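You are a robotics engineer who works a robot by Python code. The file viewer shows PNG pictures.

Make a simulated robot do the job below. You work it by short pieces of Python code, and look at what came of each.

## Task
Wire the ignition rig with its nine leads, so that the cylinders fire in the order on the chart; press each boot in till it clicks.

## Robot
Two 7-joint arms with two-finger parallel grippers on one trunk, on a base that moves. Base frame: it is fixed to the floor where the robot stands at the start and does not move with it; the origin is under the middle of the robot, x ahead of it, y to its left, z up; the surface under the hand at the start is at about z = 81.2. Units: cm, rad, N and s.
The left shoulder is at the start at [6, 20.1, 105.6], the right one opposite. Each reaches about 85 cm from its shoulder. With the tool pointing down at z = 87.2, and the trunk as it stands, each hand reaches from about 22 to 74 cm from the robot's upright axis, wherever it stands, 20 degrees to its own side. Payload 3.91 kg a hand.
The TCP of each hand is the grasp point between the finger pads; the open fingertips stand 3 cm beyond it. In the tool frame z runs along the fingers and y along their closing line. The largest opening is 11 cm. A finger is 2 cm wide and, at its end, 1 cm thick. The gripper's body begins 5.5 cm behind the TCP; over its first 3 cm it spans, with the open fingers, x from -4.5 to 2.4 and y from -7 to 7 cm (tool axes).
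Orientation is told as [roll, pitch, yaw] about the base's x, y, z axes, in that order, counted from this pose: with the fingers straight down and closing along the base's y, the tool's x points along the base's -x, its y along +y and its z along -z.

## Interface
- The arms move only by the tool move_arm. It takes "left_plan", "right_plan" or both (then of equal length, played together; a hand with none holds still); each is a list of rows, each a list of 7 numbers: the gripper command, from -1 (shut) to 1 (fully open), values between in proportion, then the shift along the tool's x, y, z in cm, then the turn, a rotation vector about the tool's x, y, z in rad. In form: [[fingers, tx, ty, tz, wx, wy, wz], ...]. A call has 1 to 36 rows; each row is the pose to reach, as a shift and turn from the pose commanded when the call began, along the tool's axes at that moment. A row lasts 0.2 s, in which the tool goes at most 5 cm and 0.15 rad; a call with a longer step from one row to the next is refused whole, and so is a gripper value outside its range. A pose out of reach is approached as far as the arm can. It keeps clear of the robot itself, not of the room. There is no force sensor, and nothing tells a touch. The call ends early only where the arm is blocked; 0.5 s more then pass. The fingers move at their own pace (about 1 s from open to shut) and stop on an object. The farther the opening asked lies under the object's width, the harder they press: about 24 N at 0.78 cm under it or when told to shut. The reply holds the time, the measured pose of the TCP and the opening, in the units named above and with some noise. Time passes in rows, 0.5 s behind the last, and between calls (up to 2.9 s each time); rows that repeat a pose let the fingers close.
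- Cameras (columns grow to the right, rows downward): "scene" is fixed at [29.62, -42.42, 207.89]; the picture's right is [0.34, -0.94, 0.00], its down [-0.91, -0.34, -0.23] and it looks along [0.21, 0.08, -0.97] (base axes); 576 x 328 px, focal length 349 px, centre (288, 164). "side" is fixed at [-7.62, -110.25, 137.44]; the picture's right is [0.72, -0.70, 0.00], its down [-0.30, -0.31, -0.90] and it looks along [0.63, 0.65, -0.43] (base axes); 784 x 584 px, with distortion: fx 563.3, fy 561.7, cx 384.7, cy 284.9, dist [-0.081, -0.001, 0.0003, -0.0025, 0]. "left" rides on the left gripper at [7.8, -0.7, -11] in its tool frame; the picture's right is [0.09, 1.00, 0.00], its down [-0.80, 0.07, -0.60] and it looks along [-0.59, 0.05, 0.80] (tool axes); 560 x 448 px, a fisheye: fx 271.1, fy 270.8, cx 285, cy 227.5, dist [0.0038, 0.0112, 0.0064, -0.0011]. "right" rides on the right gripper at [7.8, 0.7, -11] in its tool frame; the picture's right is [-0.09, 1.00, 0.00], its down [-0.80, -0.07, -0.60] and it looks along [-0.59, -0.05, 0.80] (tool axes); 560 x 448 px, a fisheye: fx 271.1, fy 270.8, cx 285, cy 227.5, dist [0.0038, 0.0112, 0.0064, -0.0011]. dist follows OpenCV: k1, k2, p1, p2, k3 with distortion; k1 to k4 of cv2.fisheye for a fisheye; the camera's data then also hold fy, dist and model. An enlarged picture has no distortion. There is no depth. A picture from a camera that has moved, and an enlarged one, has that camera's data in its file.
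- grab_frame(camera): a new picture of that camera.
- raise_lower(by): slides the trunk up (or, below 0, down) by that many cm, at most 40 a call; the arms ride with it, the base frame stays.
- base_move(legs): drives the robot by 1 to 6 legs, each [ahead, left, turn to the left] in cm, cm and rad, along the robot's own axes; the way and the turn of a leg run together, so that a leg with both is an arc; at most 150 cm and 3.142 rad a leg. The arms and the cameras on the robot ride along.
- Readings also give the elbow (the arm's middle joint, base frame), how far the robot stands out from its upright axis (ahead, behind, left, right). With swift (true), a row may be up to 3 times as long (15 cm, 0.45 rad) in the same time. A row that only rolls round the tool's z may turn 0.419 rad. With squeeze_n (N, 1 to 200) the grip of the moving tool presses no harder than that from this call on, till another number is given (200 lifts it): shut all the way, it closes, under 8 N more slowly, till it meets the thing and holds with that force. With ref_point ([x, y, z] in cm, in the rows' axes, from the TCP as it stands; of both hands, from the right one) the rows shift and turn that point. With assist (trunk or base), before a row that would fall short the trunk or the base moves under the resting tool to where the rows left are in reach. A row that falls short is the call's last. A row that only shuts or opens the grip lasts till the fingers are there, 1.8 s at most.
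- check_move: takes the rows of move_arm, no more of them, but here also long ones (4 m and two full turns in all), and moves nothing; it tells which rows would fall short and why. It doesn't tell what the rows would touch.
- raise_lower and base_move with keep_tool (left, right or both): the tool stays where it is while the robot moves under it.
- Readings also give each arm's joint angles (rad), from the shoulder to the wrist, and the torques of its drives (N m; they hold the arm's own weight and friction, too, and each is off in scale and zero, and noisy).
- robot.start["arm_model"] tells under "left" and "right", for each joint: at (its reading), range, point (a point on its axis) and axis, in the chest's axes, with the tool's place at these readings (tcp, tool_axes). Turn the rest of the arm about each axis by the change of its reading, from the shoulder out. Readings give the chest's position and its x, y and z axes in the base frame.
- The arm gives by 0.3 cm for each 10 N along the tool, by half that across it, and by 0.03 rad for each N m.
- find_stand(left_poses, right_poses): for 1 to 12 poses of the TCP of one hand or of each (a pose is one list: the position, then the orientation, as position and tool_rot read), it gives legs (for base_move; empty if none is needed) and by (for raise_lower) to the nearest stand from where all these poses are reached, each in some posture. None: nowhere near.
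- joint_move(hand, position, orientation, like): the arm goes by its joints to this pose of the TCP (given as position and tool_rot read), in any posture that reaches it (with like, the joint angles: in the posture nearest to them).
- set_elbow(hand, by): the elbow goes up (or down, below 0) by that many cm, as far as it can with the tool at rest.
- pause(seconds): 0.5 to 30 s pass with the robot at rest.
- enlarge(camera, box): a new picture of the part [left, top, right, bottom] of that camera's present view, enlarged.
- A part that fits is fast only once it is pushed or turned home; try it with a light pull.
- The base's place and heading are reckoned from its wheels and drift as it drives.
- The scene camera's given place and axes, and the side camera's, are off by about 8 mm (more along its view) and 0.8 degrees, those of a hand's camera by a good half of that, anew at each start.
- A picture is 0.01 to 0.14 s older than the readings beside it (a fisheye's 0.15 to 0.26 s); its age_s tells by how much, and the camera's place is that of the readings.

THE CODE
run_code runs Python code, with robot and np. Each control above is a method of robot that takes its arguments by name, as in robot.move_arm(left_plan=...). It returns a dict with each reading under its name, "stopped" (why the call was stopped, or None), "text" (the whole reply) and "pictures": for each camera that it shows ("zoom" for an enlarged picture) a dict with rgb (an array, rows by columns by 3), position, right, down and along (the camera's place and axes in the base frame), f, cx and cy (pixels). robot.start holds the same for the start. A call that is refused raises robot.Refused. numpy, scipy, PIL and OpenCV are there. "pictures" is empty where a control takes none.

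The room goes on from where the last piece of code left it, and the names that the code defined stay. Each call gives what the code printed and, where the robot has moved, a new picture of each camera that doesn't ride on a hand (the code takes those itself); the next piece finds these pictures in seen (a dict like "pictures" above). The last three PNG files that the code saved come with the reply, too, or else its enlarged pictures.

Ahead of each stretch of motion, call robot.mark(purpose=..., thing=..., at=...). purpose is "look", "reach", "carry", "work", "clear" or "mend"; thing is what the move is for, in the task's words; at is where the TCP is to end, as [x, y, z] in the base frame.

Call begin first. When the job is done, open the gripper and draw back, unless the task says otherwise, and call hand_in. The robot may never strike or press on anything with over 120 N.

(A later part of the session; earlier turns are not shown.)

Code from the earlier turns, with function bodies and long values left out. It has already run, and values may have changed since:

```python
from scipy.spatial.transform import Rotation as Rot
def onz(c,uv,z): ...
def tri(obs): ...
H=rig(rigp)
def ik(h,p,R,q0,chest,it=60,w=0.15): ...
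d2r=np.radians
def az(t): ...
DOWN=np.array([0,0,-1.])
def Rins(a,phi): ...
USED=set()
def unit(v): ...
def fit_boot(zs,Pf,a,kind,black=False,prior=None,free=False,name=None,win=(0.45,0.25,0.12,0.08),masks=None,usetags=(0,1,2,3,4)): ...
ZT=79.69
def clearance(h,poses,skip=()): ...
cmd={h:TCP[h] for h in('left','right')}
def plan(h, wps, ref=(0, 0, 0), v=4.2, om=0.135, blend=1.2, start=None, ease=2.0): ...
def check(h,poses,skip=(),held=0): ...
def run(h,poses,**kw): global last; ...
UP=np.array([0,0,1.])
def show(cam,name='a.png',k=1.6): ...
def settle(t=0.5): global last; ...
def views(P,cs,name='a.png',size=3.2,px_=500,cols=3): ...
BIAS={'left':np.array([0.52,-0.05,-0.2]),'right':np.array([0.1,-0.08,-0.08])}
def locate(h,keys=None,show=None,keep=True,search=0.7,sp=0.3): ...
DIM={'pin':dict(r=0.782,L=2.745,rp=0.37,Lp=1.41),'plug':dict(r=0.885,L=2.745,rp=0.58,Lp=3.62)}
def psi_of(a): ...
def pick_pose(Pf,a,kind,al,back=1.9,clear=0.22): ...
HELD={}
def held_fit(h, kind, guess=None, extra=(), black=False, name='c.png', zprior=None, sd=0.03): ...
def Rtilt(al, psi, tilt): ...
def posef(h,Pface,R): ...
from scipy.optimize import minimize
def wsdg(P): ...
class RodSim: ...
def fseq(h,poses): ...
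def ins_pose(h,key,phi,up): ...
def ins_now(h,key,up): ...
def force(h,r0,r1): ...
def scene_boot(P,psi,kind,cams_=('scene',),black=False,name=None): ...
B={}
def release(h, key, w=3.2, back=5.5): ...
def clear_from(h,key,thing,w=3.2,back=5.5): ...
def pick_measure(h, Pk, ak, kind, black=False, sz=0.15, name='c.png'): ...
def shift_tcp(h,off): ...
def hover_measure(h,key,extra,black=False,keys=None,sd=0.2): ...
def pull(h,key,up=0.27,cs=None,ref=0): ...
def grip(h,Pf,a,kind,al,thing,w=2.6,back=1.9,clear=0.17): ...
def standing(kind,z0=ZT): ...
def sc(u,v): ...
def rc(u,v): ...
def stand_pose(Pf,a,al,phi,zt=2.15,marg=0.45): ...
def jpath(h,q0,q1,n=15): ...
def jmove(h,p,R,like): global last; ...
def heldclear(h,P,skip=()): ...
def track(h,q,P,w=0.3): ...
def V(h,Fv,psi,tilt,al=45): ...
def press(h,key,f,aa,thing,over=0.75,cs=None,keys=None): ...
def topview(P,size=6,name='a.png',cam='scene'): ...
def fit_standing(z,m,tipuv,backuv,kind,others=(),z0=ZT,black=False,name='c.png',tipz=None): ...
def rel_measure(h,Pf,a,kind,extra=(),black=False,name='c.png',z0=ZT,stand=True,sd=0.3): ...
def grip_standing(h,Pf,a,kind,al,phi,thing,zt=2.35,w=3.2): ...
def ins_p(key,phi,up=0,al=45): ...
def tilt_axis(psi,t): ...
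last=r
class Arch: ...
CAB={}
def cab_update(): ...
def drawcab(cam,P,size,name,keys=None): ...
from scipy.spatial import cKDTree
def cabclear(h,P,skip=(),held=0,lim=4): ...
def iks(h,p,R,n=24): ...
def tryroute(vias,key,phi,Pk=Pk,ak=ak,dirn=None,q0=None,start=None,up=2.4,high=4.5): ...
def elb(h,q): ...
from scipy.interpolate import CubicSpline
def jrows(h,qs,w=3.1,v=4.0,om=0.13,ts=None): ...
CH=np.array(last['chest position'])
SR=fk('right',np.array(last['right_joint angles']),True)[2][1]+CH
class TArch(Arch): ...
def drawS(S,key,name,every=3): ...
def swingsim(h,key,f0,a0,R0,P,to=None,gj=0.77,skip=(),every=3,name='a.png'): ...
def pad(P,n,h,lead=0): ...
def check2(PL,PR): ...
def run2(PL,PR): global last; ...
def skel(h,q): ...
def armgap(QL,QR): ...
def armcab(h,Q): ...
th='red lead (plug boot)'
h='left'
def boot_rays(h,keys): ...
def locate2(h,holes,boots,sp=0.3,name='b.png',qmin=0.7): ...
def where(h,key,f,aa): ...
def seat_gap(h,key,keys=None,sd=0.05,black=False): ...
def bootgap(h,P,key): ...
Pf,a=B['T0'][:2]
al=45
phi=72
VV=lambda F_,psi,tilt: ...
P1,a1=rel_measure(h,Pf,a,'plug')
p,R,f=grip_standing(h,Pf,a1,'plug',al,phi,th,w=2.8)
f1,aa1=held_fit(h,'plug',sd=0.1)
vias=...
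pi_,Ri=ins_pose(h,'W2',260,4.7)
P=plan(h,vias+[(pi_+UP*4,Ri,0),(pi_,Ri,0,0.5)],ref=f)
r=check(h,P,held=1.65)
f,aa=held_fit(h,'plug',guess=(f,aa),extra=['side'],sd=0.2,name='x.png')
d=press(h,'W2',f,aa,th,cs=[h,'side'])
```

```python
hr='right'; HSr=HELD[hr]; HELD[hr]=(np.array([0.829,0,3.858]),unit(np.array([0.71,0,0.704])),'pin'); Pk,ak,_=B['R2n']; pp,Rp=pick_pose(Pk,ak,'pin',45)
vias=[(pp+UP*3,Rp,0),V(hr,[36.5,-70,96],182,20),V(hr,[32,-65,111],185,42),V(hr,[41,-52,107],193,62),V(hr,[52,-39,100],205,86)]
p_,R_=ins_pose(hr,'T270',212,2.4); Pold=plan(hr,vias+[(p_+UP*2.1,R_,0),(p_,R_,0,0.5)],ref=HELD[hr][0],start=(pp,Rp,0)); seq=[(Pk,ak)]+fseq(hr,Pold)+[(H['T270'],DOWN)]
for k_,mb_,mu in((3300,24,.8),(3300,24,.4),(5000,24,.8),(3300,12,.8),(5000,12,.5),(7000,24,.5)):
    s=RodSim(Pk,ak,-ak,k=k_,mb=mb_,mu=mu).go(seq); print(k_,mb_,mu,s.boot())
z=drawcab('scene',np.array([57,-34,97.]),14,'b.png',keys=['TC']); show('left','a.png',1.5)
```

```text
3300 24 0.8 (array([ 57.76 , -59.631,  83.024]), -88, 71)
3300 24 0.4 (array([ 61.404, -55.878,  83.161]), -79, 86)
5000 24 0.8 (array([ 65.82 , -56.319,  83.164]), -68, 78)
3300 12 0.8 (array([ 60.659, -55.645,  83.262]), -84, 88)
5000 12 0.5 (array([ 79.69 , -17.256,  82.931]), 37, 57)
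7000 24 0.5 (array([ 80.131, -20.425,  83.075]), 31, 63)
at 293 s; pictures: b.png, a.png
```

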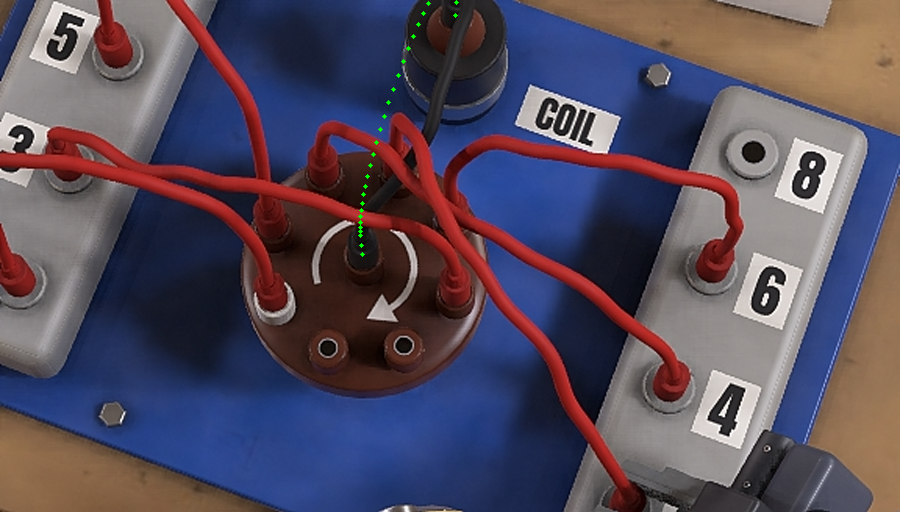

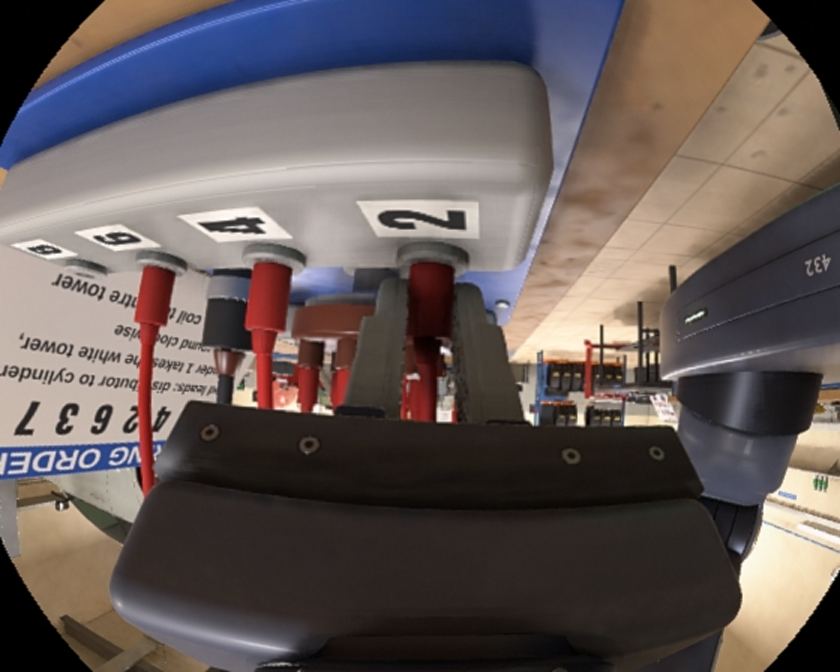

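```python
class Poly:
    def __init__(s,X): s.X=np.array(X,float)
    def pts(s,k=4):
        d=np.r_[0,np.cumsum(np.linalg.norm(np.diff(s.X,axis=0),axis=1))]; return CubicSpline(d,s.X)(np.linspace(0,d[-1],21*k))
kz=z['rgb'].shape[1]/900.
def trace(k0,k1,pts): 
    X=[H[k0],H[k0]+UP*3.9]+[onz(z,np.array([u,v])*kz,zz) for u,v,zz in pts]+[H[k1]+UP*3.9,H[k1]]; c_=Poly(X); print(k0,np.round(X,1)[2:-2].tolist(),'len %.1f'%(np.linalg.norm(np.diff(c_.pts(),axis=0),axis=1).sum()-7.8)); return c_
CAB['T0']=trace('T0','W2',[(398,118,101),(425,150,104.5),(445,215,105.3),(490,280,104.7),(550,360,102),(575,425,98.5),(610,475,94)])
CAB['T45']=trace('T45','W4',[(330,127,98.5),(385,150,102.3),(430,200,103.7),(490,235,104.2),(580,285,102.5),(645,330,97.5)])
Pk,ak,_=B['R3n']; pp,Rp=pick_pose(Pk,ak,'pin',45); HELD[hr]=(Rp.T@(Pk-pp),Rp.T@ak,'pin'); qk,e=ik(hr,pp,Rp,[-0.03,0.98,-0.55,1.55,-0.1,1.33,-0.24],CH,w=0.05)
def tryr(vias,key,phi,Pk,ak,q0,start,ks=((3300,24,.7),(5000,24,.6),(6500,24,.5)),dirn=None):
    h=hr; p,R=ins_pose(h,key,phi,2.4); P=plan(h,list(vias)+[(p+UP*2.1,R,0),(p,R,0,0.5)],ref=HELD[h][0],start=start)
    print('rows',len(P),clearance(h,[(a_,b_,1.45) for a_,b_,_ in P[1:]]),heldclear(h,P[1:]),cabclear(h,P,held=1.45,lim=3)); Q=track(h,q0,P); print('  wrist %.0f'%min(np.linalg.norm(p-R[:,2]*20.5-SR) for p,R,w in P))
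    for k_,mb_,mu in ks:
        s=RodSim(Pk,ak,dirn if dirn is not None else -ak,k=k_,mb=mb_,mu=mu); seq=[(Pk,ak)]+fseq(h,P)+[(H[key],DOWN)]; tr=[]
        for i in range(len(seq)-1): s.go(seq[i:i+2]); tr.append(s.boot())
        print('  ',k_,[np.round(t[0]).astype(int).tolist() for t in tr[5::4]],'land',s.boot())
    return P,Q
st=(pp,Rp,0)
for vias,phi in [([(pp+UP*3,Rp,0),V(hr,[37,-70,95],165,20),V(hr,[35,-58,108],135,35),V(hr,[42,-42,104],125,45),V(hr,[49,-34,98],160,72)],180),
                 ([(pp+UP*3,Rp,0),V(hr,[35,-68,93],165,15),V(hr,[31,-55,102],140,25),V(hr,[39,-40,100],125,40),V(hr,[48,-34,97.5],160,72)],180)]:
    P,Q=tryr(vias,'T225',phi,Pk,ak,qk,st)
```

```text
T0 [[61.7, -29.7, 101.0], [59.6, -31.9, 104.5], [56.7, -33.9, 105.3], [54.7, -36.9, 104.7], [52.6, -40.7, 102.0], [50.8, -42.8, 98.5], [49.9, -45.3, 94.0]] len 37.5
T45 [[60.8, -26.3, 98.5], [59.6, -29.8, 102.3], [57.6, -32.8, 103.7], [56.8, -36.1, 104.2], [56.4, -40.8, 102.5], [56.7, -44.5, 97.5]] len 35.7
rows 27 {} {'T225': (0.92, 25)} {('T0', 'body'): (2.6, 26), ('T270', 'finger'): (2.7, 25)}
max err 0.00 margin [1.067 1.046 1.811 0.518 1.364 0.46  0.759] end [-1.184  0.721 -0.284  2.135 -1.498  0.628  2.243]
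  wrist 31
   3300 [[77, -77, 81], [64, -74, 83], [58, -71, 83], [58, -66, 83], [59, -61, 83], [59, -61, 83]] land (array([ 58.598, -60.927,  82.643]), -79, 54)
   5000 [[77, -77, 81], [62, -75, 83], [56, -71, 83], [57, -65, 83], [63, -57, 83], [63, -58, 83]] land (array([ 62.841, -57.746,  82.989]), -69, 65)
   6500 [[77, -77, 82], [61, -77, 83], [55, -71, 83], [61, -62, 83], [68, -55, 84], [68, -55, 83]] land (array([ 69.002, -56.435,  82.92 ]), -56, 58)
rows 27 {} {'T225': (0.92, 25)} {('T0', 'body'): (2.6, 26), ('T270', 'finger'): (2.7, 25)}
max err 0.00 margin [0.957 1.046 1.814 0.391 1.416 0.543 0.774] end [-1.294  0.748 -0.416  2.135 -1.447  0.544  2.228]
  wrist 28
   3300 [[76, -76, 81], [65, -73, 82], [61, -70, 82], [60, -66, 82], [60, -61, 83], [60, -61, 83]] land (array([ 60.114, -60.734,  82.622]), -76, 53)
   5000 [[76, -76, 81], [64, -74, 82], [60, -70, 82], [59, -65, 83], [63, -58, 83], [63, -58, 83]] land (array([ 62.616, -57.973,  82.977]), -70, 64)
   6500 [[76, -77, 81], [64, -74, 82], [59, -71, 83], [59, -64, 83], [67, -55, 83], [68, -55, 83]] land (array([ 68.725, -56.616,  82.92 ]), -57, 58)
at 293 s; pictures: none, as the robot has not moved
```

```python
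def VT(h,Fv,phi,psit,dl,al=45):
    ax=np.cross(DOWN,az(psit)); R=Rot.from_rotvec(unit(ax)*d2r(dl)).as_matrix()@Rins(al,phi); return (posef(h,Fv,R),R,0)
print(Rot.from_matrix(VT(hr,[0,0,0],150,150,40)[1]@Rtilt(45,150,50).T).magnitude())
for vias,phi in [([(pp+UP*3,Rp,0),VT(hr,[38,-71,97],168,168,68),VT(hr,[39,-58,113],135,115,52),VT(hr,[46,-42,106],150,80,36),VT(hr,[51.5,-34,98],175,70,14)],182),
                 ([(pp+UP*3,Rp,0),VT(hr,[38,-70,98],165,165,68),VT(hr,[41,-55,114],125,100,55),VT(hr,[47,-41,105],140,75,42),VT(hr,[51.5,-34,97.5],172,65,18)],182)]:
    P,Q=tryr(vias,'T225',phi,Pk,ak,qk,st); print(np.round(Q[::4],2))
```

```text
1.1827969207070276e-16
rows 26 {} {'T225': (0.92, 24)} {('T0', 'body'): (2.4, 25), ('T270', 'finger'): (2.7, 25)}
max err 0.00 margin [1.634 1.048 1.82  0.304 1.157 0.523 0.51 ] end [-0.617  0.727  0.376  2.151 -1.705  1.002  2.222]
  wrist 25
   3300 [[77, -77, 81], [65, -76, 83], [48, -73, 83], [46, -68, 83], [47, -63, 83], [47, -62, 83]] land (array([ 47.266, -61.673,  82.503]), -102, 49)
   5000 [[77, -77, 82], [63, -78, 83], [48, -75, 85], [44, -66, 83], [45, -61, 83], [45, -59, 83]] land (array([ 45.285, -59.26 ,  82.903]), -107, 61)
   6500 [[77, -77, 82], [61, -80, 83], [49, -78, 88], [43, -67, 85], [44, -60, 83], [45, -58, 83]] land (array([ 44.306, -59.732,  82.92 ]), -109, 58)
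[[ 0.06  1.01 -0.57  1.37 -0.07  1.46 -0.28]
 [-0.24  0.39 -0.71  1.87 -0.18  1.32 -0.13]
 [-0.55 -0.2  -0.6   1.99 -0.26  1.47  0.57]
 [-0.55 -0.41 -0.12  2.03 -0.26  1.37  1.32]
 [-0.49 -0.15  0.43  2.33 -0.84  0.83  2.13]
 [-0.57  0.41  0.5   2.3  -1.58  0.97  2.49]
 [-0.61  0.71  0.39  2.15 -1.69  1.    2.2 ]]
rows 29 {} {'T225': (0.92, 27)} {('T0', 'body'): (2.4, 28), ('T270', 'finger'): (2.7, 28)}
max err 0.00 margin [1.615 1.047 1.822 0.324 1.127 0.542 0.31 ] end [-0.637  0.722  0.353  2.151 -1.699  0.987  2.224]
  wrist 26
   3300 [[78, -77, 81], [68, -76, 83], [46, -73, 83], [45, -71, 83], [45, -67, 83], [46, -62, 83], [46, -62, 82]] land (array([ 46.244, -61.514,  82.491]), -104, 49)
   5000 [[78, -77, 82], [67, -77, 83], [46, -77, 86], [44, -69, 83], [44, -65, 83], [44, -60, 83], [45, -59, 83]] land (array([ 44.708, -59.162,  82.895]), -108, 60)
   6500 [[78, -77, 82], [66, -79, 83], [46, -80, 88], [42, -69, 84], [42, -64, 83], [43, -58, 83], [43, -59, 83]] land (array([ 42.749, -59.157,  82.92 ]), -112, 58)
[[ 0.06  1.01 -0.57  1.37 -0.07  1.46 -0.28]
 [-0.23  0.42 -0.71  1.84 -0.15  1.34 -0.11]
 [-0.54 -0.13 -0.65  1.98 -0.22  1.45  0.52]
 [-0.56 -0.37 -0.24  1.99 -0.21  1.39  1.31]
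 [-0.51 -0.25  0.25  2.23 -0.54  0.92  1.98]
 [-0.55  0.25  0.51  2.33 -1.39  0.93  2.69]
 [-0.63  0.59  0.42  2.26 -1.74  1.02  2.52]
 [-0.64  0.72  0.35  2.15 -1.7   0.99  2.22]]
at 293 s; pictures: none, as the robot has not moved
```

```python
rel,bk=release('left','W2',3.2,6.5)
PL=rel+plan('left',[bk,(np.array([48,-50,108.]),Rtilt(45,240,68),3.2),(np.array([51,-32,117.]),Rtilt(45,200,55),3.1),(np.array([57,-10,117.]),Rtilt(45,170,52),3.0)],start=rel[-1],blend=0.9)
PR=plan('right',[(np.array([49,-80,93.]),Rtilt(45,176,8),3.0),(pp+UP*5,Rp,3.0),(pp+UP*2.4,Rp,3.0,0.6)],blend=0.9)
lead=11; n=max(len(PL),len(PR)+lead); PLl=pad(PL,n,'left'); PRr=pad(PR,n,'right',lead); print(len(PL),len(PR))
QR=track('right',np.array(last['right_joint angles']),PRr); QL=track('left',np.array(last['left_joint angles']),PLl); print(armgap(QL,QR))
print(clearance('left',PL,('W2',)),cabclear('left',PL[3:]),clearance('right',PR)); r=check2(PLl,PRr)
vias=[(pp+UP*3,Rp,0),VT(hr,[38.5,-70,97],168,168,68),VT(hr,[40.5,-56,112],135,117,52),VT(hr,[46.5,-41,106],150,82,35),VT(hr,[51.5,-34,98],175,72,13)]
P,Q=tryr(vias,'T225',184,Pk,ak,qk,st); print(armgap([QL[-1]]*len(Q),Q))
sr=PRr[3::4]+[PRr[-1],(pp,Rp,3)]+P[1:]; sl=pad(PLl[3::4],len(sr),'left'); sl[len(PLl[3::4]):]=[PLl[-1]]*(len(sr)-len(PLl[3::4])); check2(sl,sr)
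```

```text
20 8
max err 0.00 margin [2.005 1.065 1.864 1.198 2.629 0.487 2.286] end [ 0.031  0.995 -0.608  1.375 -0.055  1.488 -0.299]
max err 0.00 margin [1.011 0.716 2.082 1.014 2.296 0.31  0.388] end [-0.495  0.175 -0.483  1.433 -0.251  1.441 -0.155]
[20.0, 19.0, 18.0, 16.0, 15.0, 16.0, 16.0, 18.0, 20.0, 24.0, 28.0, 32.0, 35.0, 38.0, 40.0, 40.0, 40.0, 40.0, 40.0, 40.0]
{('finger', 'bank'): (1.08, 1), ('finger', 'W2'): (0.56, 1)} {('T0', 'finger'): (3.1, 0)} {}
20 every row is in reach
rows 26 {} {'T225': (0.92, 24)} {('T0', 'body'): (2.2, 25), ('T270', 'finger'): (2.6, 24)}
max err 0.00 margin [1.496 1.047 1.832 0.346 1.163 0.543 0.56 ] end [-0.743  0.688  0.212  2.167 -1.699  0.876  2.228]
  wrist 26
   3300 [[78, -77, 81], [67, -75, 83], [52, -71, 83], [49, -66, 83], [49, -63, 83], [50, -62, 83]] land (array([ 49.504, -62.019,  82.508]), -97, 50)
   5000 [[78, -77, 82], [66, -76, 83], [50, -73, 85], [45, -65, 83], [46, -61, 83], [46, -59, 83]] land (array([ 46.209, -59.494,  82.906]), -105, 61)
   6500 [[78, -77, 82], [64, -78, 83], [51, -76, 87], [44, -66, 85], [45, -60, 83], [46, -59, 83]] land (array([ 45.375, -60.067,  82.92 ]), -106, 58)
[40.0, 40.0, 40.0, 40.0, 40.0, 40.0, 40.0, 40.0, 40.0, 40.0, 40.0, 40.0, 40.0, 40.0, 40.0, 37.0, 34.0, 31.0, 29.0, 28.0, 26.0, 25.0, 25.0, 25.0, 25.0, 25.0]
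32 every row is in reach
at 293 s; pictures: scene, side
```

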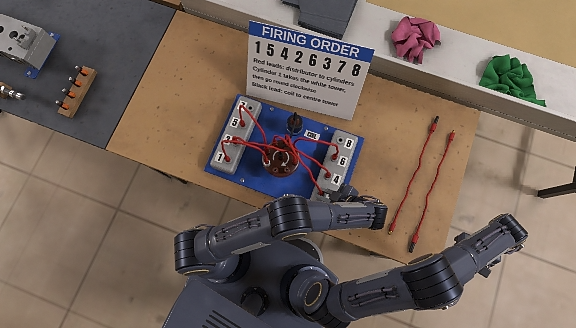

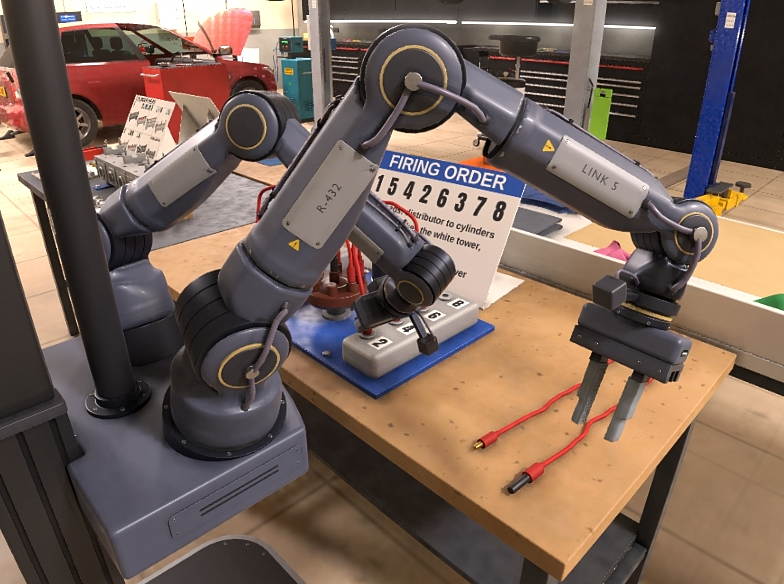

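```python
robot.mark(purpose='clear',thing=th,at=list(map(float,PL[-1][0]))); run('left',PLl[:4]); USED.add('W2'); LM=None
th='red lead (distributor boot)'; h='right'
robot.mark(purpose='reach',thing=th,at=list(map(float,pp))); run2(PLl[4:],PRr[4:]); settle()
P1,a1,P2=pick_measure(h,Pk,ak,'pin'); show('left','a.png',1.5)
```

```text
t 295.7 stopped None pos [ 48.62 -51.55  94.33] err [-0.203  0.542  0.254] [0.008 0.001 0.   ] w 3.16 q [-1.063, 1.295, -0.051, 1.1, -0.595, 1.744, 2.606]
t 300.1 left None pos [ 56.91  -9.97 117.79] err [-0.09  0.03  0.79] [ 0.004  0.004 -0.   ] w 3.04 q [-0.093, 0.148, 0.0, 1.415, -0.34, 1.489, -0.089]
t 300.1 right None pos [ 50.22 -74.4   85.35] err [-0.145  0.296  0.212] [ 0.008 -0.004  0.002] w 3.06 q [0.054, 0.963, -0.548, 1.396, -0.094, 1.48, -0.267]
right holes  | rms 0.0 corr [ 0.287 -0.297 -0.402  0.     0.     0.   ] vs cmd [ 0.115 -0.058 -0.177] [ 0.009 -0.002  0.004]
on table [ 47.14  -74.548  80.485] 174.9 by size [ 47.103 -74.553  80.368] known [ 47.064 -74.391  80.498]
at 301 s; pictures: scene, side, c.png, a.png
```

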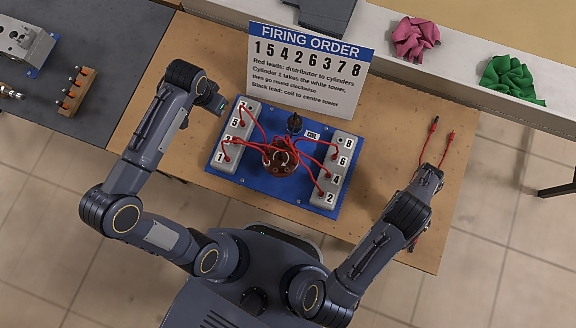

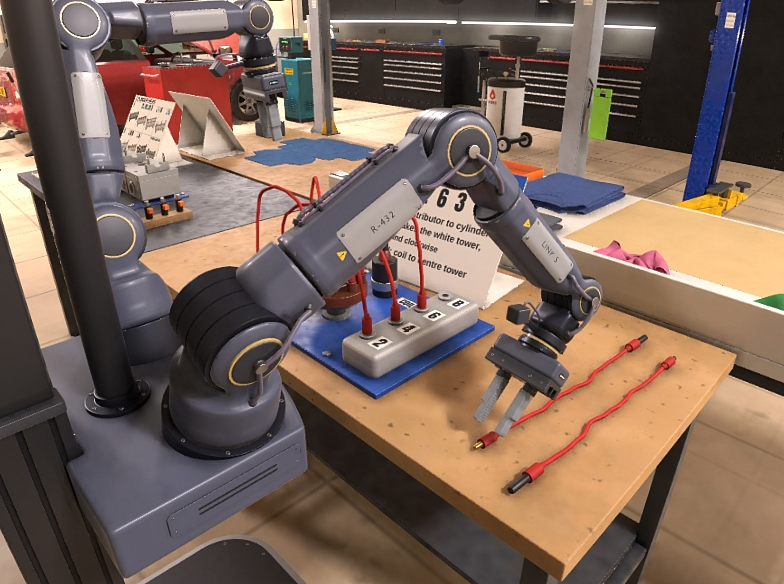

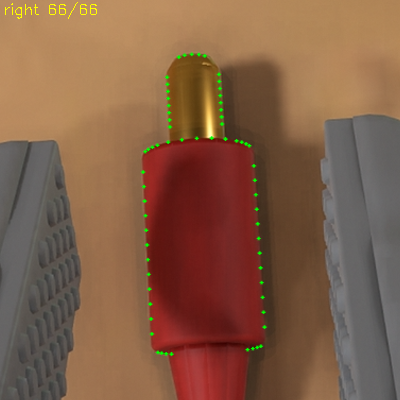

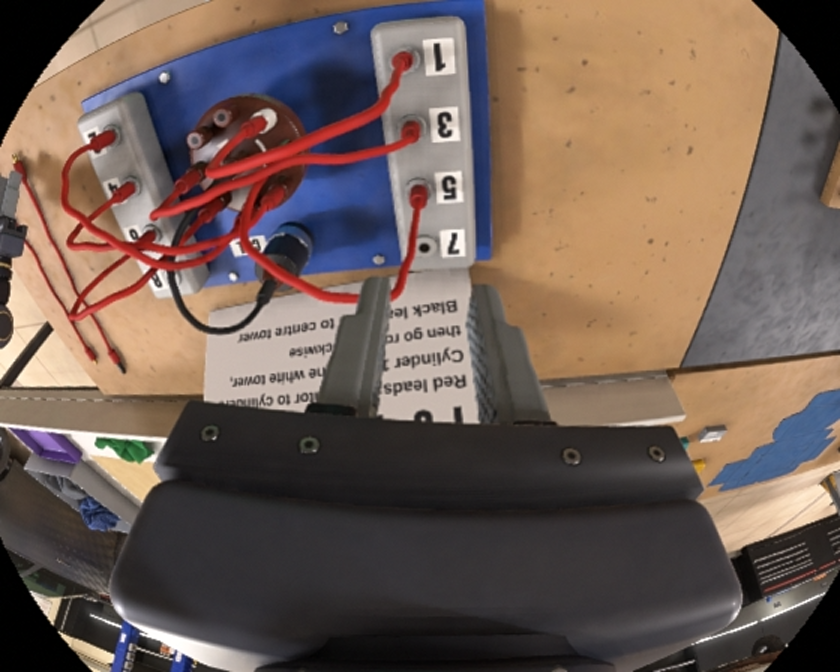

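```python
shift_tcp(h,Pk-(0.3*P1+0.7*P2)); grip(h,Pk,a1,'pin',45,th,w=2.6,clear=0.12)
w=last[h+'_width']; print(w,HELD[h]); assert 1.3<w<1.6; pp,Rp=cmd[h]
vias=[(pp+UP*3,Rp,0),VT(hr,[38.5,-70,97],168,168,68),VT(hr,[40.5,-56,112],135,117,52),VT(hr,[46.5,-41,106],150,82,35),VT(hr,[51.3,-33.7,98],175,72,13)]
p_,R_=ins_pose(h,'T225',183,2.5); p_=p_+[0,0.2,0]; P=plan(h,vias+[(p_+UP*2.1,R_,0),(p_,R_,0,0.5)],ref=HELD[h][0]); r=check(h,P,held=1.45); assert 'every row' in r['text']
robot.mark(purpose='carry',thing=th,at=list(map(float,P[-1][0]))); run(h,P); settle(); HOV=last
locate2('left',['T180','W7','W8'],['W1','W3','W5'],name=None)
v=locate2(h,['T225','T180','W8'],['T135','T270'],name='b.png'); f,aa=held_fit(h,'pin',extra=['left'],sd=0.2); where(h,'T225',f,aa)
views(H['T225']+UP*2,[h,'left','side','scene'],size=4.5,name='a.png',cols=4,px_=420)
```

```text
{('finger', 'table'): (0.13, 2)}
t 302.3 stopped None pos [ 50.44 -74.51  82.89] err [0.074 0.174 0.247] [ 0.    -0.004 -0.001] w 1.45 q [0.077, 1.016, -0.539, 1.377, -0.089, 1.443, -0.257]
1.45 (array([0.826, 0.   , 3.861]), array([ 0.708, -0.   ,  0.706]), 'pin')
rows 26 clear {('finger', 'table'): (1.12, 0)}
every row is in reach
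t 308.5 stopped None pos [ 51.13 -32.7   96.28] err [-0.018  0.148  0.124] [-0.005 -0.005 -0.006] w 1.46 q [-0.728, 0.703, 0.25, 2.147, -1.677, 0.922, 2.224]
left T180 W7 W1 W3 W5 | rms 1.0 corr [ 0.351 -0.167 -0.01   0.    -0.001 -0.002] vs cmd [0.281 0.158 0.638]
right T225 T180 W8 T135 T270 | rms 1.5 corr [ 0.227 -0.111 -0.355 -0.002 -0.001 -0.003] vs cmd [ 0.193 -0.062 -0.125]
held face [0.871 0.035 4.137] axis [0.74  0.024 0.672] alpha 47.8 d [0.045 0.035 0.276]
face [0.366 0.146 2.154] [-0.045  0.016 -0.999] tip [0.302 0.168 0.745]
at 309 s; pictures: scene, side, b.png, c.png, a.png
```

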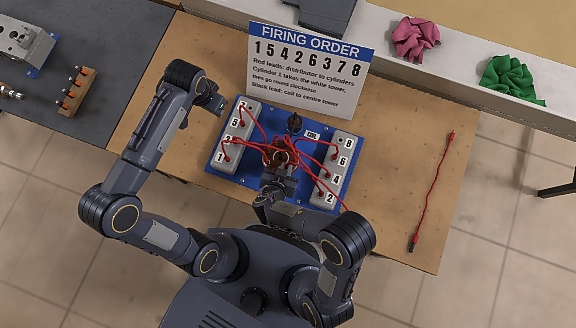

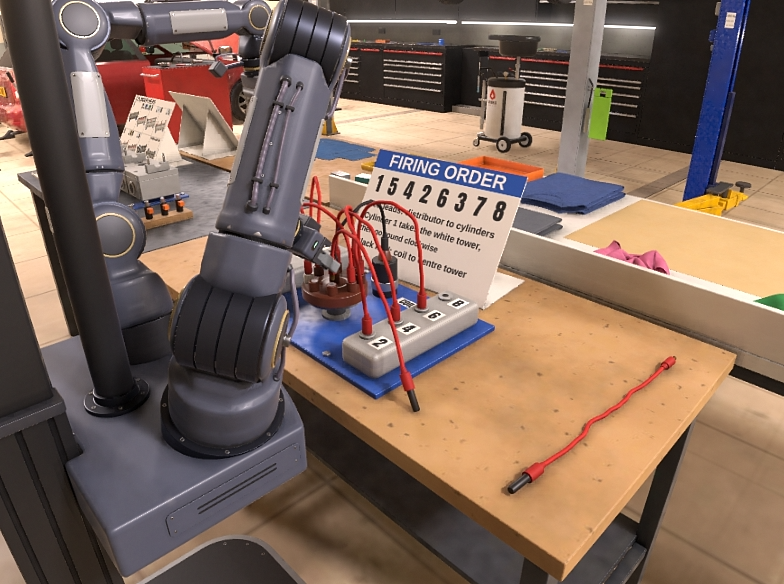

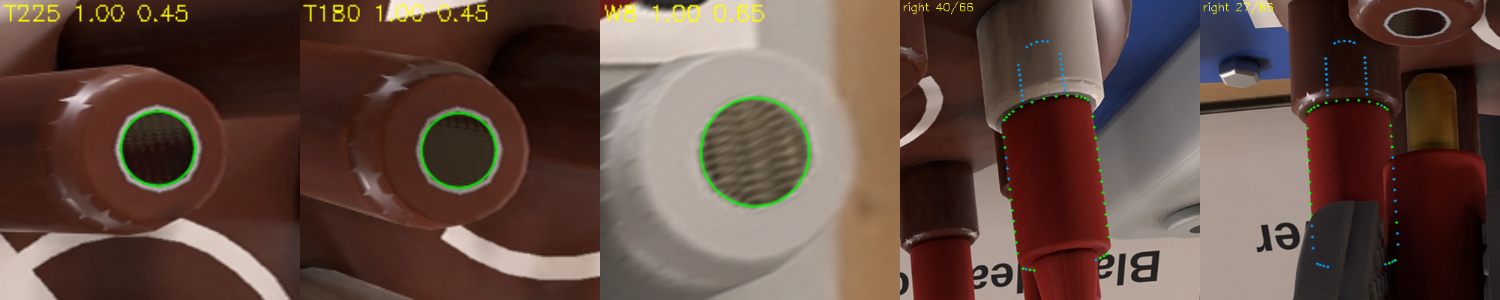

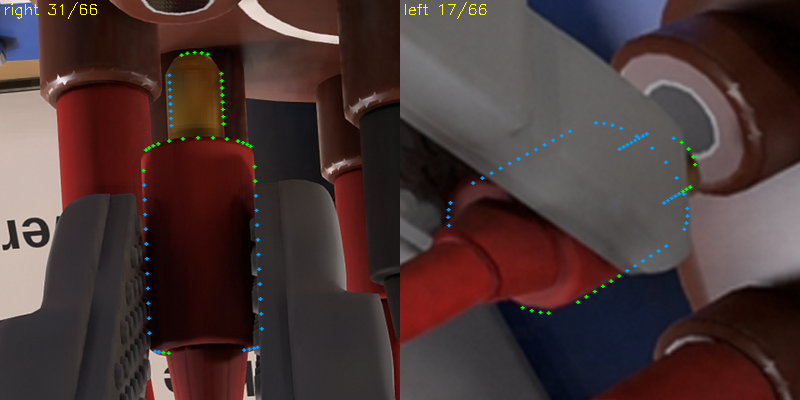

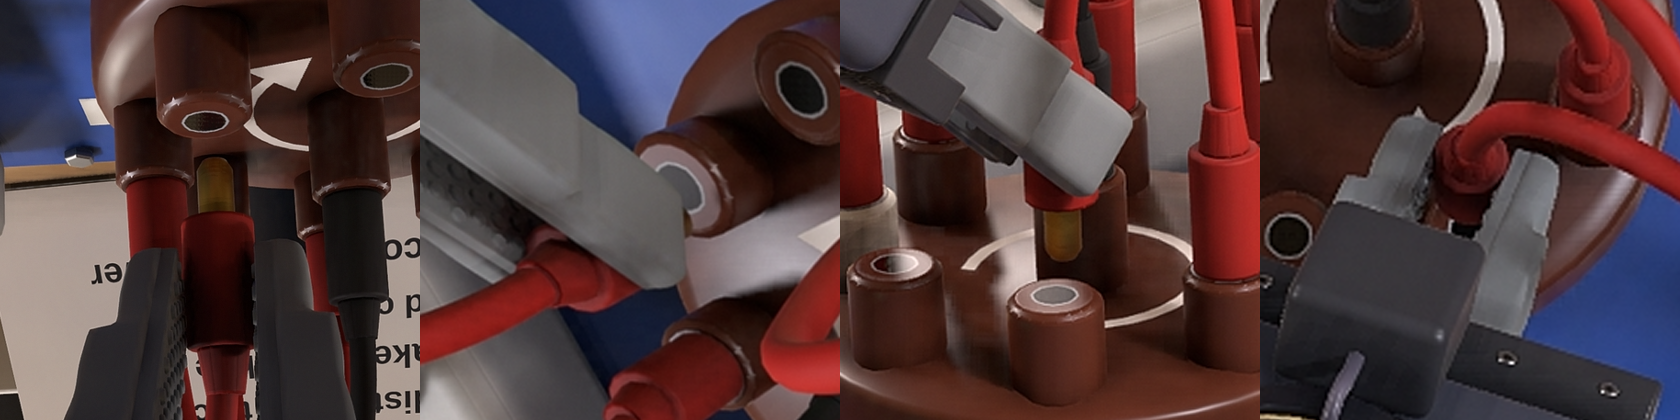

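```python
v=locate2(h,['T225','T180','W8','W7'],[],name=None)
f,aa=held_fit(h,'pin',guess=(f,aa),extra=['side','left'],sd=0.2); where(h,'T225',f,aa)
f2,aa2=held_fit(h,'pin',guess=(f,aa),extra=['side'],sd=0.2,name='x.png'); where(h,'T225',f2,aa2)
```

```text
right T225 T180 W8 W7 | rms 0.1 corr [ 0.223 -0.099 -0.344 -0.003  0.001 -0.002] vs cmd [ 0.189 -0.05  -0.113]
held face [0.824 0.006 4.231] axis [0.72  0.016 0.694] alpha 46.1 d [-0.048 -0.03   0.094]
face [0.458 0.13  2.129] [-0.017  0.008 -1.   ] tip [0.434 0.142 0.72 ]
held face [0.853 0.001 4.211] axis [0.747 0.003 0.665] alpha 48.3 d [ 0.029 -0.005 -0.02 ]
face [0.423 0.124 2.123] [-0.055 -0.007 -0.998] tip [0.345 0.114 0.715]
at 309 s; pictures: c.png, x.png
```

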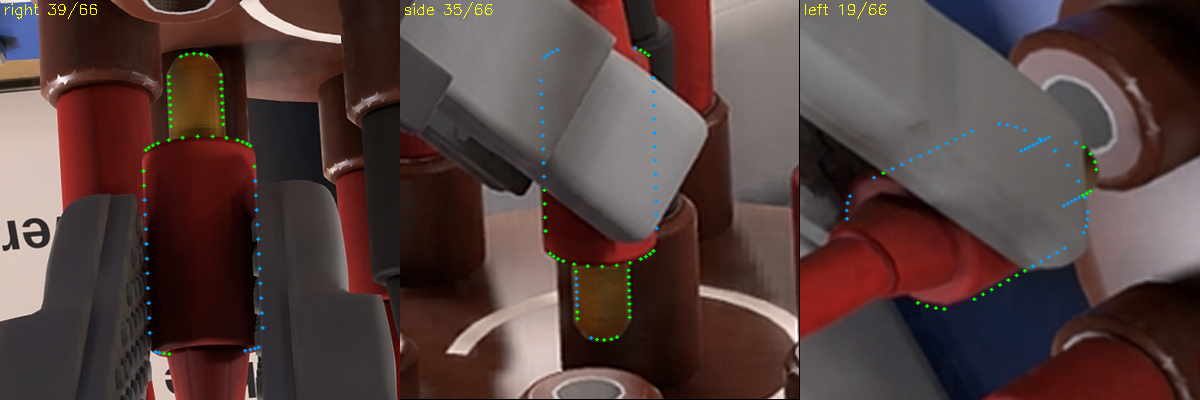

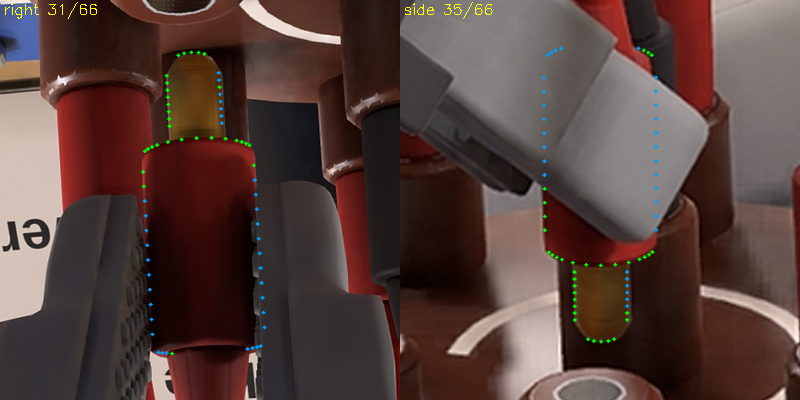

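```python
LM=(['T180','W8','W7'],[])
d=press(h,'T225',(f+f2)/2,unit(aa+aa2),th,cs=[h,'side'])
if d[2]<0.15: pull(h,'T225',cs=[h,'side'])
```

```text
t 310.9 stopped None pos [ 50.6  -32.74  94.05] err [-0.17   0.282  0.972] [-0.007 -0.019 -0.008] w 1.46 q [-0.763, 0.796, 0.223, 2.175, -1.796, 0.986, 2.386]
right T180 W8 W7 | rms 0.1 corr [ 0.166 -0.115 -0.274 -0.003  0.003 -0.001] vs cmd [-0.061  0.073  0.678]
  face rel. seat [-0.01   0.014 -0.035] force [ -3.444 -10.478  27.395]
t 311.7 stopped None pos [ 50.51 -32.81  94.03] err [-0.26   0.212 -0.068] [-0.005  0.002 -0.003] w 1.46 q [-0.754, 0.78, 0.229, 2.175, -1.773, 0.967, 2.358]
right T180 W8 W7 | rms 0.1 corr [ 0.184 -0.249 -0.172 -0.003 -0.    -0.003] vs cmd [ 0.016  0.048 -0.308]
  face rel. seat [ 0.009  0.008 -0.044] force [ 3.739 -3.54  -2.973]
at 312 s; pictures: scene, side, a.png, b.png
```

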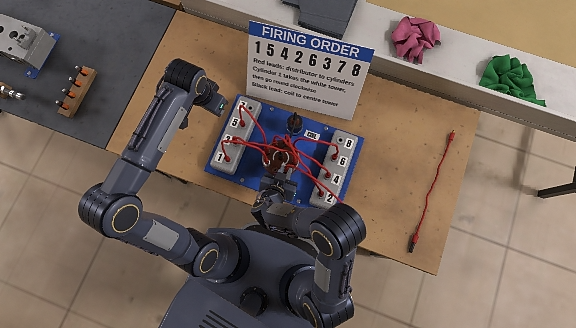

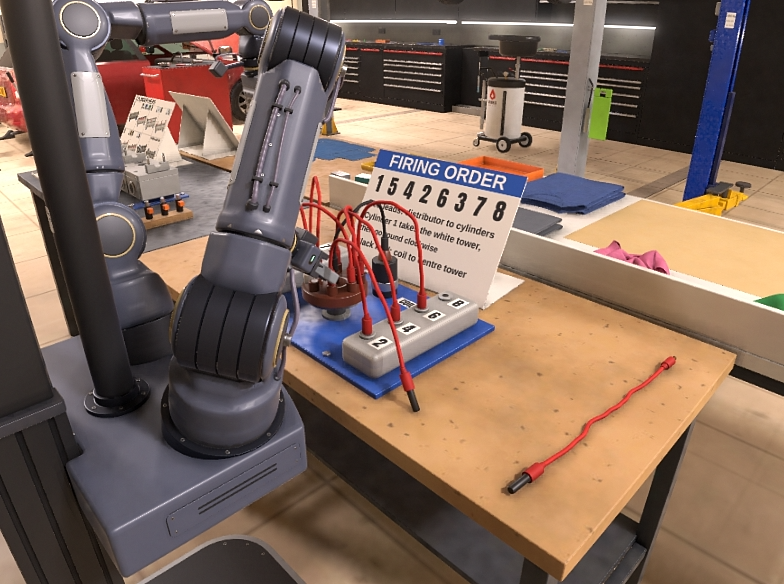

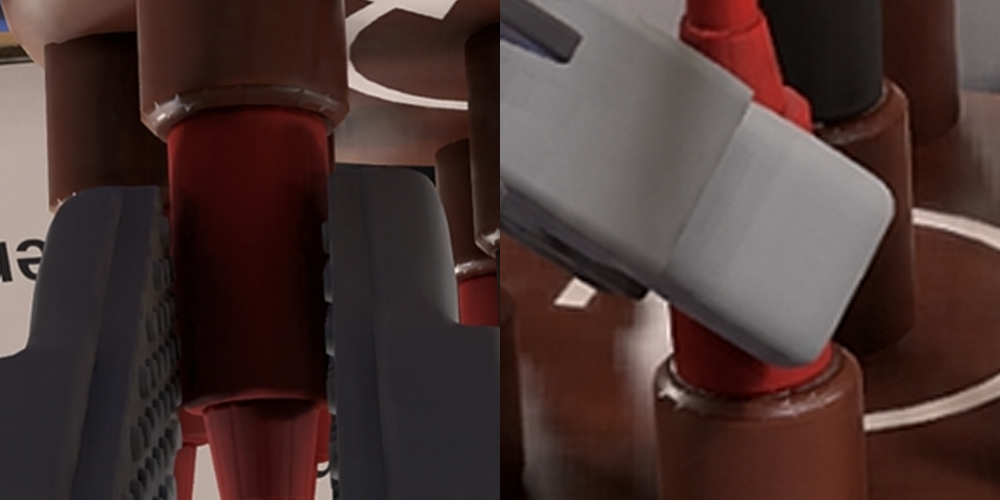

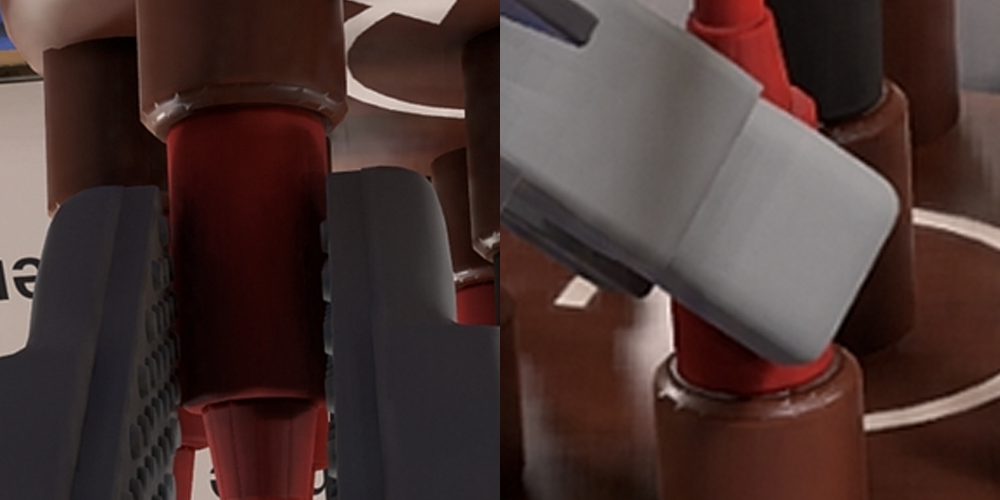

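```python
Pq=np.array([46.5,-59.5,83.]); locate2('left',['T180','W7','W8'],['W1','W3','W5'],name=None); z,m=topview(Pq,6,'a.png','side'); z2,m2=topview(Pq,6,'b.png','left'); show('left','c.png',1.6)
```

```text
left T180 W7 W1 W3 W5 | rms 0.8 corr [ 0.38  -0.168 -0.055  0.001 -0.001 -0.002] vs cmd [0.328 0.131 0.611]
at 312 s; pictures: a.png, b.png, c.png
```

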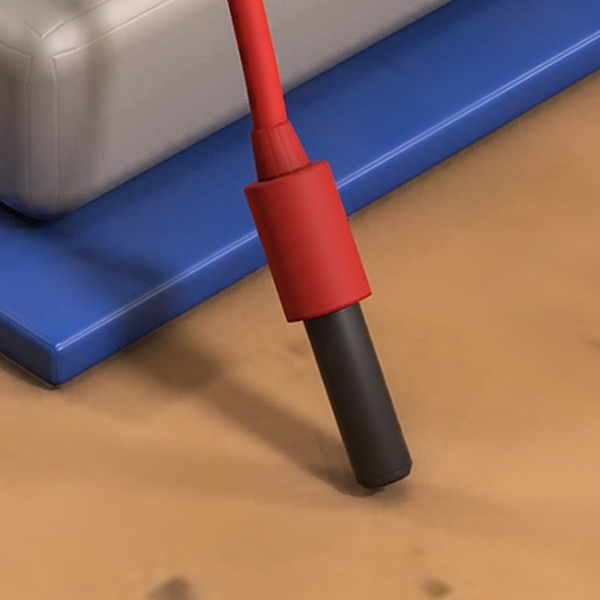

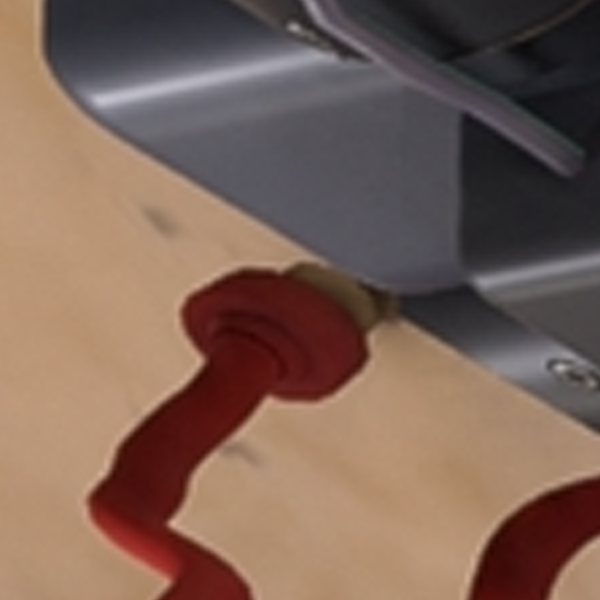

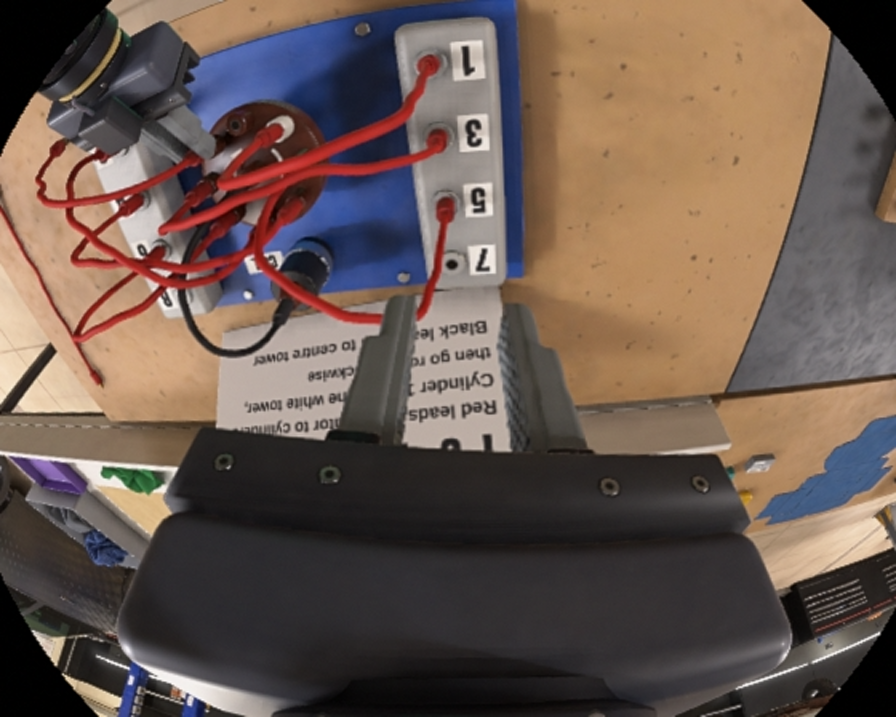

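```python
tip=onz(z,m(385,470),ZT+0.33); bk_=tri([(z,m(288,175)),(z2,m2(270,335))]); print(bk_); bk_=bk_[0]; a=unit(tip-bk_); print(tip,np.linalg.norm(tip-bk_))
Pf,a,dm,t=fit_boot([z],bk_+a*2.75,a,'plug',prior=lambda P_,a_:np.r_[standing('plug')(P_,a_),(P_-a_*2.75-bk_)/0.2],win=(0.3,0.2,0.1,0.08),name='c.png')
print(Pf,a,'psi %.0f tilt %.0f'%(psi_of(a),np.degrees(np.arcsin(-a[2]))),Pf+a*DIM['plug']['Lp']); B['T225']=(Pf,a,'plug'); CAB['T225']=Arch(H['T225'],DOWN,Pf,a)
def rodfrom(k0,k1,Lc=36.4,k=5000,n=18,poly=None):
    c_=Arch(H[k0],DOWN,H[k1],DOWN,Lc=Lc,k=k,n=n)
    if poly is not None:
        X=poly.pts(8); d=np.r_[0,np.cumsum(np.linalg.norm(np.diff(X,axis=0),axis=1))]; Y=np.array([np.interp(np.linspace(3.9,d[-1]-3.9,n+1),d,X[:,i]) for i in range(3)]).T; U=np.diff(Y,axis=0); c_.u=U/np.linalg.norm(U,axis=1)[:,None]; c_.X=Y
    return c_
def multi(rods,it=150,ko=400,rad=1.0):
    names=list(rods); n=18; W=np.zeros((n*4,n))
    for i in range(n):
        for j in range(4): W[i*4+j,:i]=1; W[i*4+j,i]=(j+1)/4
    own=np.repeat(np.arange(len(names)),n*4)
    def E(x):
        x=x.reshape(len(names),-1); Et=0; G=[]; Ts=[]; Ys=[]
        for k_,xi in zip(names,x):
            r_=rods[k_]; U=xi.reshape(-1,3); nu=np.linalg.norm(U,axis=1)[:,None]; T=U/nu; D=np.diff(np.vstack([r_.t0,T,r_.t1]),axis=0); kk=np.full(len(D),r_.k/r_.l); kk[0]*=2; kk[-1]*=2
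            Et+=0.5*(kk*(D**2).sum(1)).sum()+500*((nu-1)**2).sum(); g=kk[:,None]*D; gT=g[:-1]-g[1:]; e=r_.o0+T.sum(0)*r_.l-r_.o1; Et+=1500*e@e; r_.F=3000*e; gT=gT+r_.F*r_.l; G.append(gT); Ts.append((T,nu)); Ys.append(r_.o0+W@T*r_.l)
        Y=np.vstack(Ys); pr=cKDTree(Y).query_pairs(rad,output_type='ndarray'); pr=pr[own[pr[:,0]]!=own[pr[:,1]]]; gY=np.zeros_like(Y)
        if len(pr):
            dv=Y[pr[:,0]]-Y[pr[:,1]]; d=np.linalg.norm(dv,axis=1); pen=rad-d; Et+=ko*(pen**2).sum(); f_=-2*ko*(pen/d)[:,None]*dv; np.add.at(gY,pr[:,0],f_); np.add.at(gY,pr[:,1],-f_)
        out=[]
        for i,k_ in enumerate(names): T,nu=Ts[i]; gT=G[i]+W.T@gY[i*n*4:(i+1)*n*4]*rods[k_].l; out.append((gT-T*(gT*T).sum(1)[:,None])/nu+1000*(nu-1)*T)
        return Et,np.array(out).ravel()
    r=minimize(E,np.array([rods[k_].u for k_ in names]).ravel(),jac=True,method='L-BFGS-B',options=dict(maxiter=it)); E(r.x)
    for k_,U in zip(names,r.x.reshape(len(names),-1,3)): r_=rods[k_]; r_.u=U/np.linalg.norm(U,axis=1)[:,None]; r_.X=np.vstack([r_.o0,r_.o0+np.cumsum(r_.u,0)*r_.l])
RODS={'T90':rodfrom('T90','W5'),'T135':rodfrom('T135','W1'),'T315':rodfrom('T315','W6'),'T270':rodfrom('T270','W3',poly=CAB['T270']),'T45':rodfrom('T45','W4',poly=CAB['T45']),'T0':rodfrom('T0','W2',poly=CAB['T0']),'TC':rodfrom('TC','COIL',Lc=25.6,poly=Poly([H['TC'],H['TC']+UP*3.9,[58,-30,100],[61,-31.2,103],[65,-31,104],[69.5,-29.8,101],H['COIL']+UP*3.9,H['COIL']]))}
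multi(RODS,400); print({k:round(v.X[:,2].max(),1) for k,v in RODS.items()})
import copy
R2=copy.deepcopy(RODS); R2['T225']=Arch(H['T225'],DOWN,[62,-14,116],unit(np.array([0.3,0.65,-0.7])),k=5000)
way=[([62,-14,116],[0.3,0.65,-0.7]),([69,-10.5,104],[0.1,0.35,-0.93]),(H['W7']+UP*9,DOWN),(H['W7']+UP*4.7,DOWN),(H['W7'],DOWN)]
for (f0,a0),(f1,a1) in zip(way,way[1:]):
    for t in np.arange(1,13)/12: R2['T225'].ends(H['T225'],DOWN,np.array(f0)*(1-t)+np.array(f1)*t,unit(np.array(a0)*(1-t)+np.array(a1)*t)); multi(R2,60)
    print(np.round(f1,1),'F N',{k:round(np.linalg.norm(v.F)/100,1) for k,v in R2.items()},R2['T225'].F/100)
multi(R2,500); print('F N',{k:round(np.linalg.norm(v.F)/100,1) for k,v in R2.items()})
CS=CAB; CAB=R2; drawS([R2['T225'].X],'T225','a.png'); CAB=CS
```

```text
(array([ 47.094, -58.399,  85.086]), [np.float64(0.1338327804100021), np.float64(0.13383278040998195)])
[ 46.6   -61.813  80.02 ] 6.128848611533403
[ 46.623 -60.179  83.145] [-0.095 -0.544 -0.834] psi -100 tilt 56 [ 46.28  -62.148  80.126]
{'T90': np.float64(106.9), 'T135': np.float64(106.9), 'T315': np.float64(106.9), 'T270': np.float64(104.3), 'T45': np.float64(104.2), 'T0': np.float64(104.9), 'TC': np.float64(103.8)}
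[ 69.  -10.5 104. ] F N {'T90': np.float64(0.6), 'T135': np.float64(0.6), 'T315': np.float64(0.6), 'T270': np.float64(0.1), 'T45': np.float64(0.7), 'T0': np.float64(0.9), 'TC': np.float64(0.7), 'T225': np.float64(0.7)} [-0.361 -0.415 -0.451]
[ 71.1 -11.9  95.7] F N {'T90': np.float64(0.7), 'T135': np.float64(0.6), 'T315': np.float64(0.6), 'T270': np.float64(0.4), 'T45': np.float64(0.7), 'T0': np.float64(0.9), 'TC': np.float64(0.7), 'T225': np.float64(1.4)} [-0.911 -1.047 -0.115]
[ 71.1 -11.9  91.4] F N {'T90': np.float64(0.6), 'T135': np.float64(0.6), 'T315': np.float64(0.6), 'T270': np.float64(0.6), 'T45': np.float64(0.7), 'T0': np.float64(0.9), 'TC': np.float64(0.7), 'T225': np.float64(1.5)} [-0.887 -1.159  0.223]
[ 71.1 -11.9  86.7] F N {'T90': np.float64(0.6), 'T135': np.float64(0.6), 'T315': np.float64(0.6), 'T270': np.float64(0.7), 'T45': np.float64(0.7), 'T0': np.float64(0.9), 'TC': np.float64(0.8), 'T225': np.float64(1.9)} [-1.023 -1.425  0.636]
F N {'T90': np.float64(0.6), 'T135': np.float64(0.6), 'T315': np.float64(0.6), 'T270': np.float64(0.7), 'T45': np.float64(0.7), 'T0': np.float64(0.9), 'TC': np.float64(0.8), 'T225': np.float64(1.9)}
at 312 s; pictures: c.png, a.png
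```

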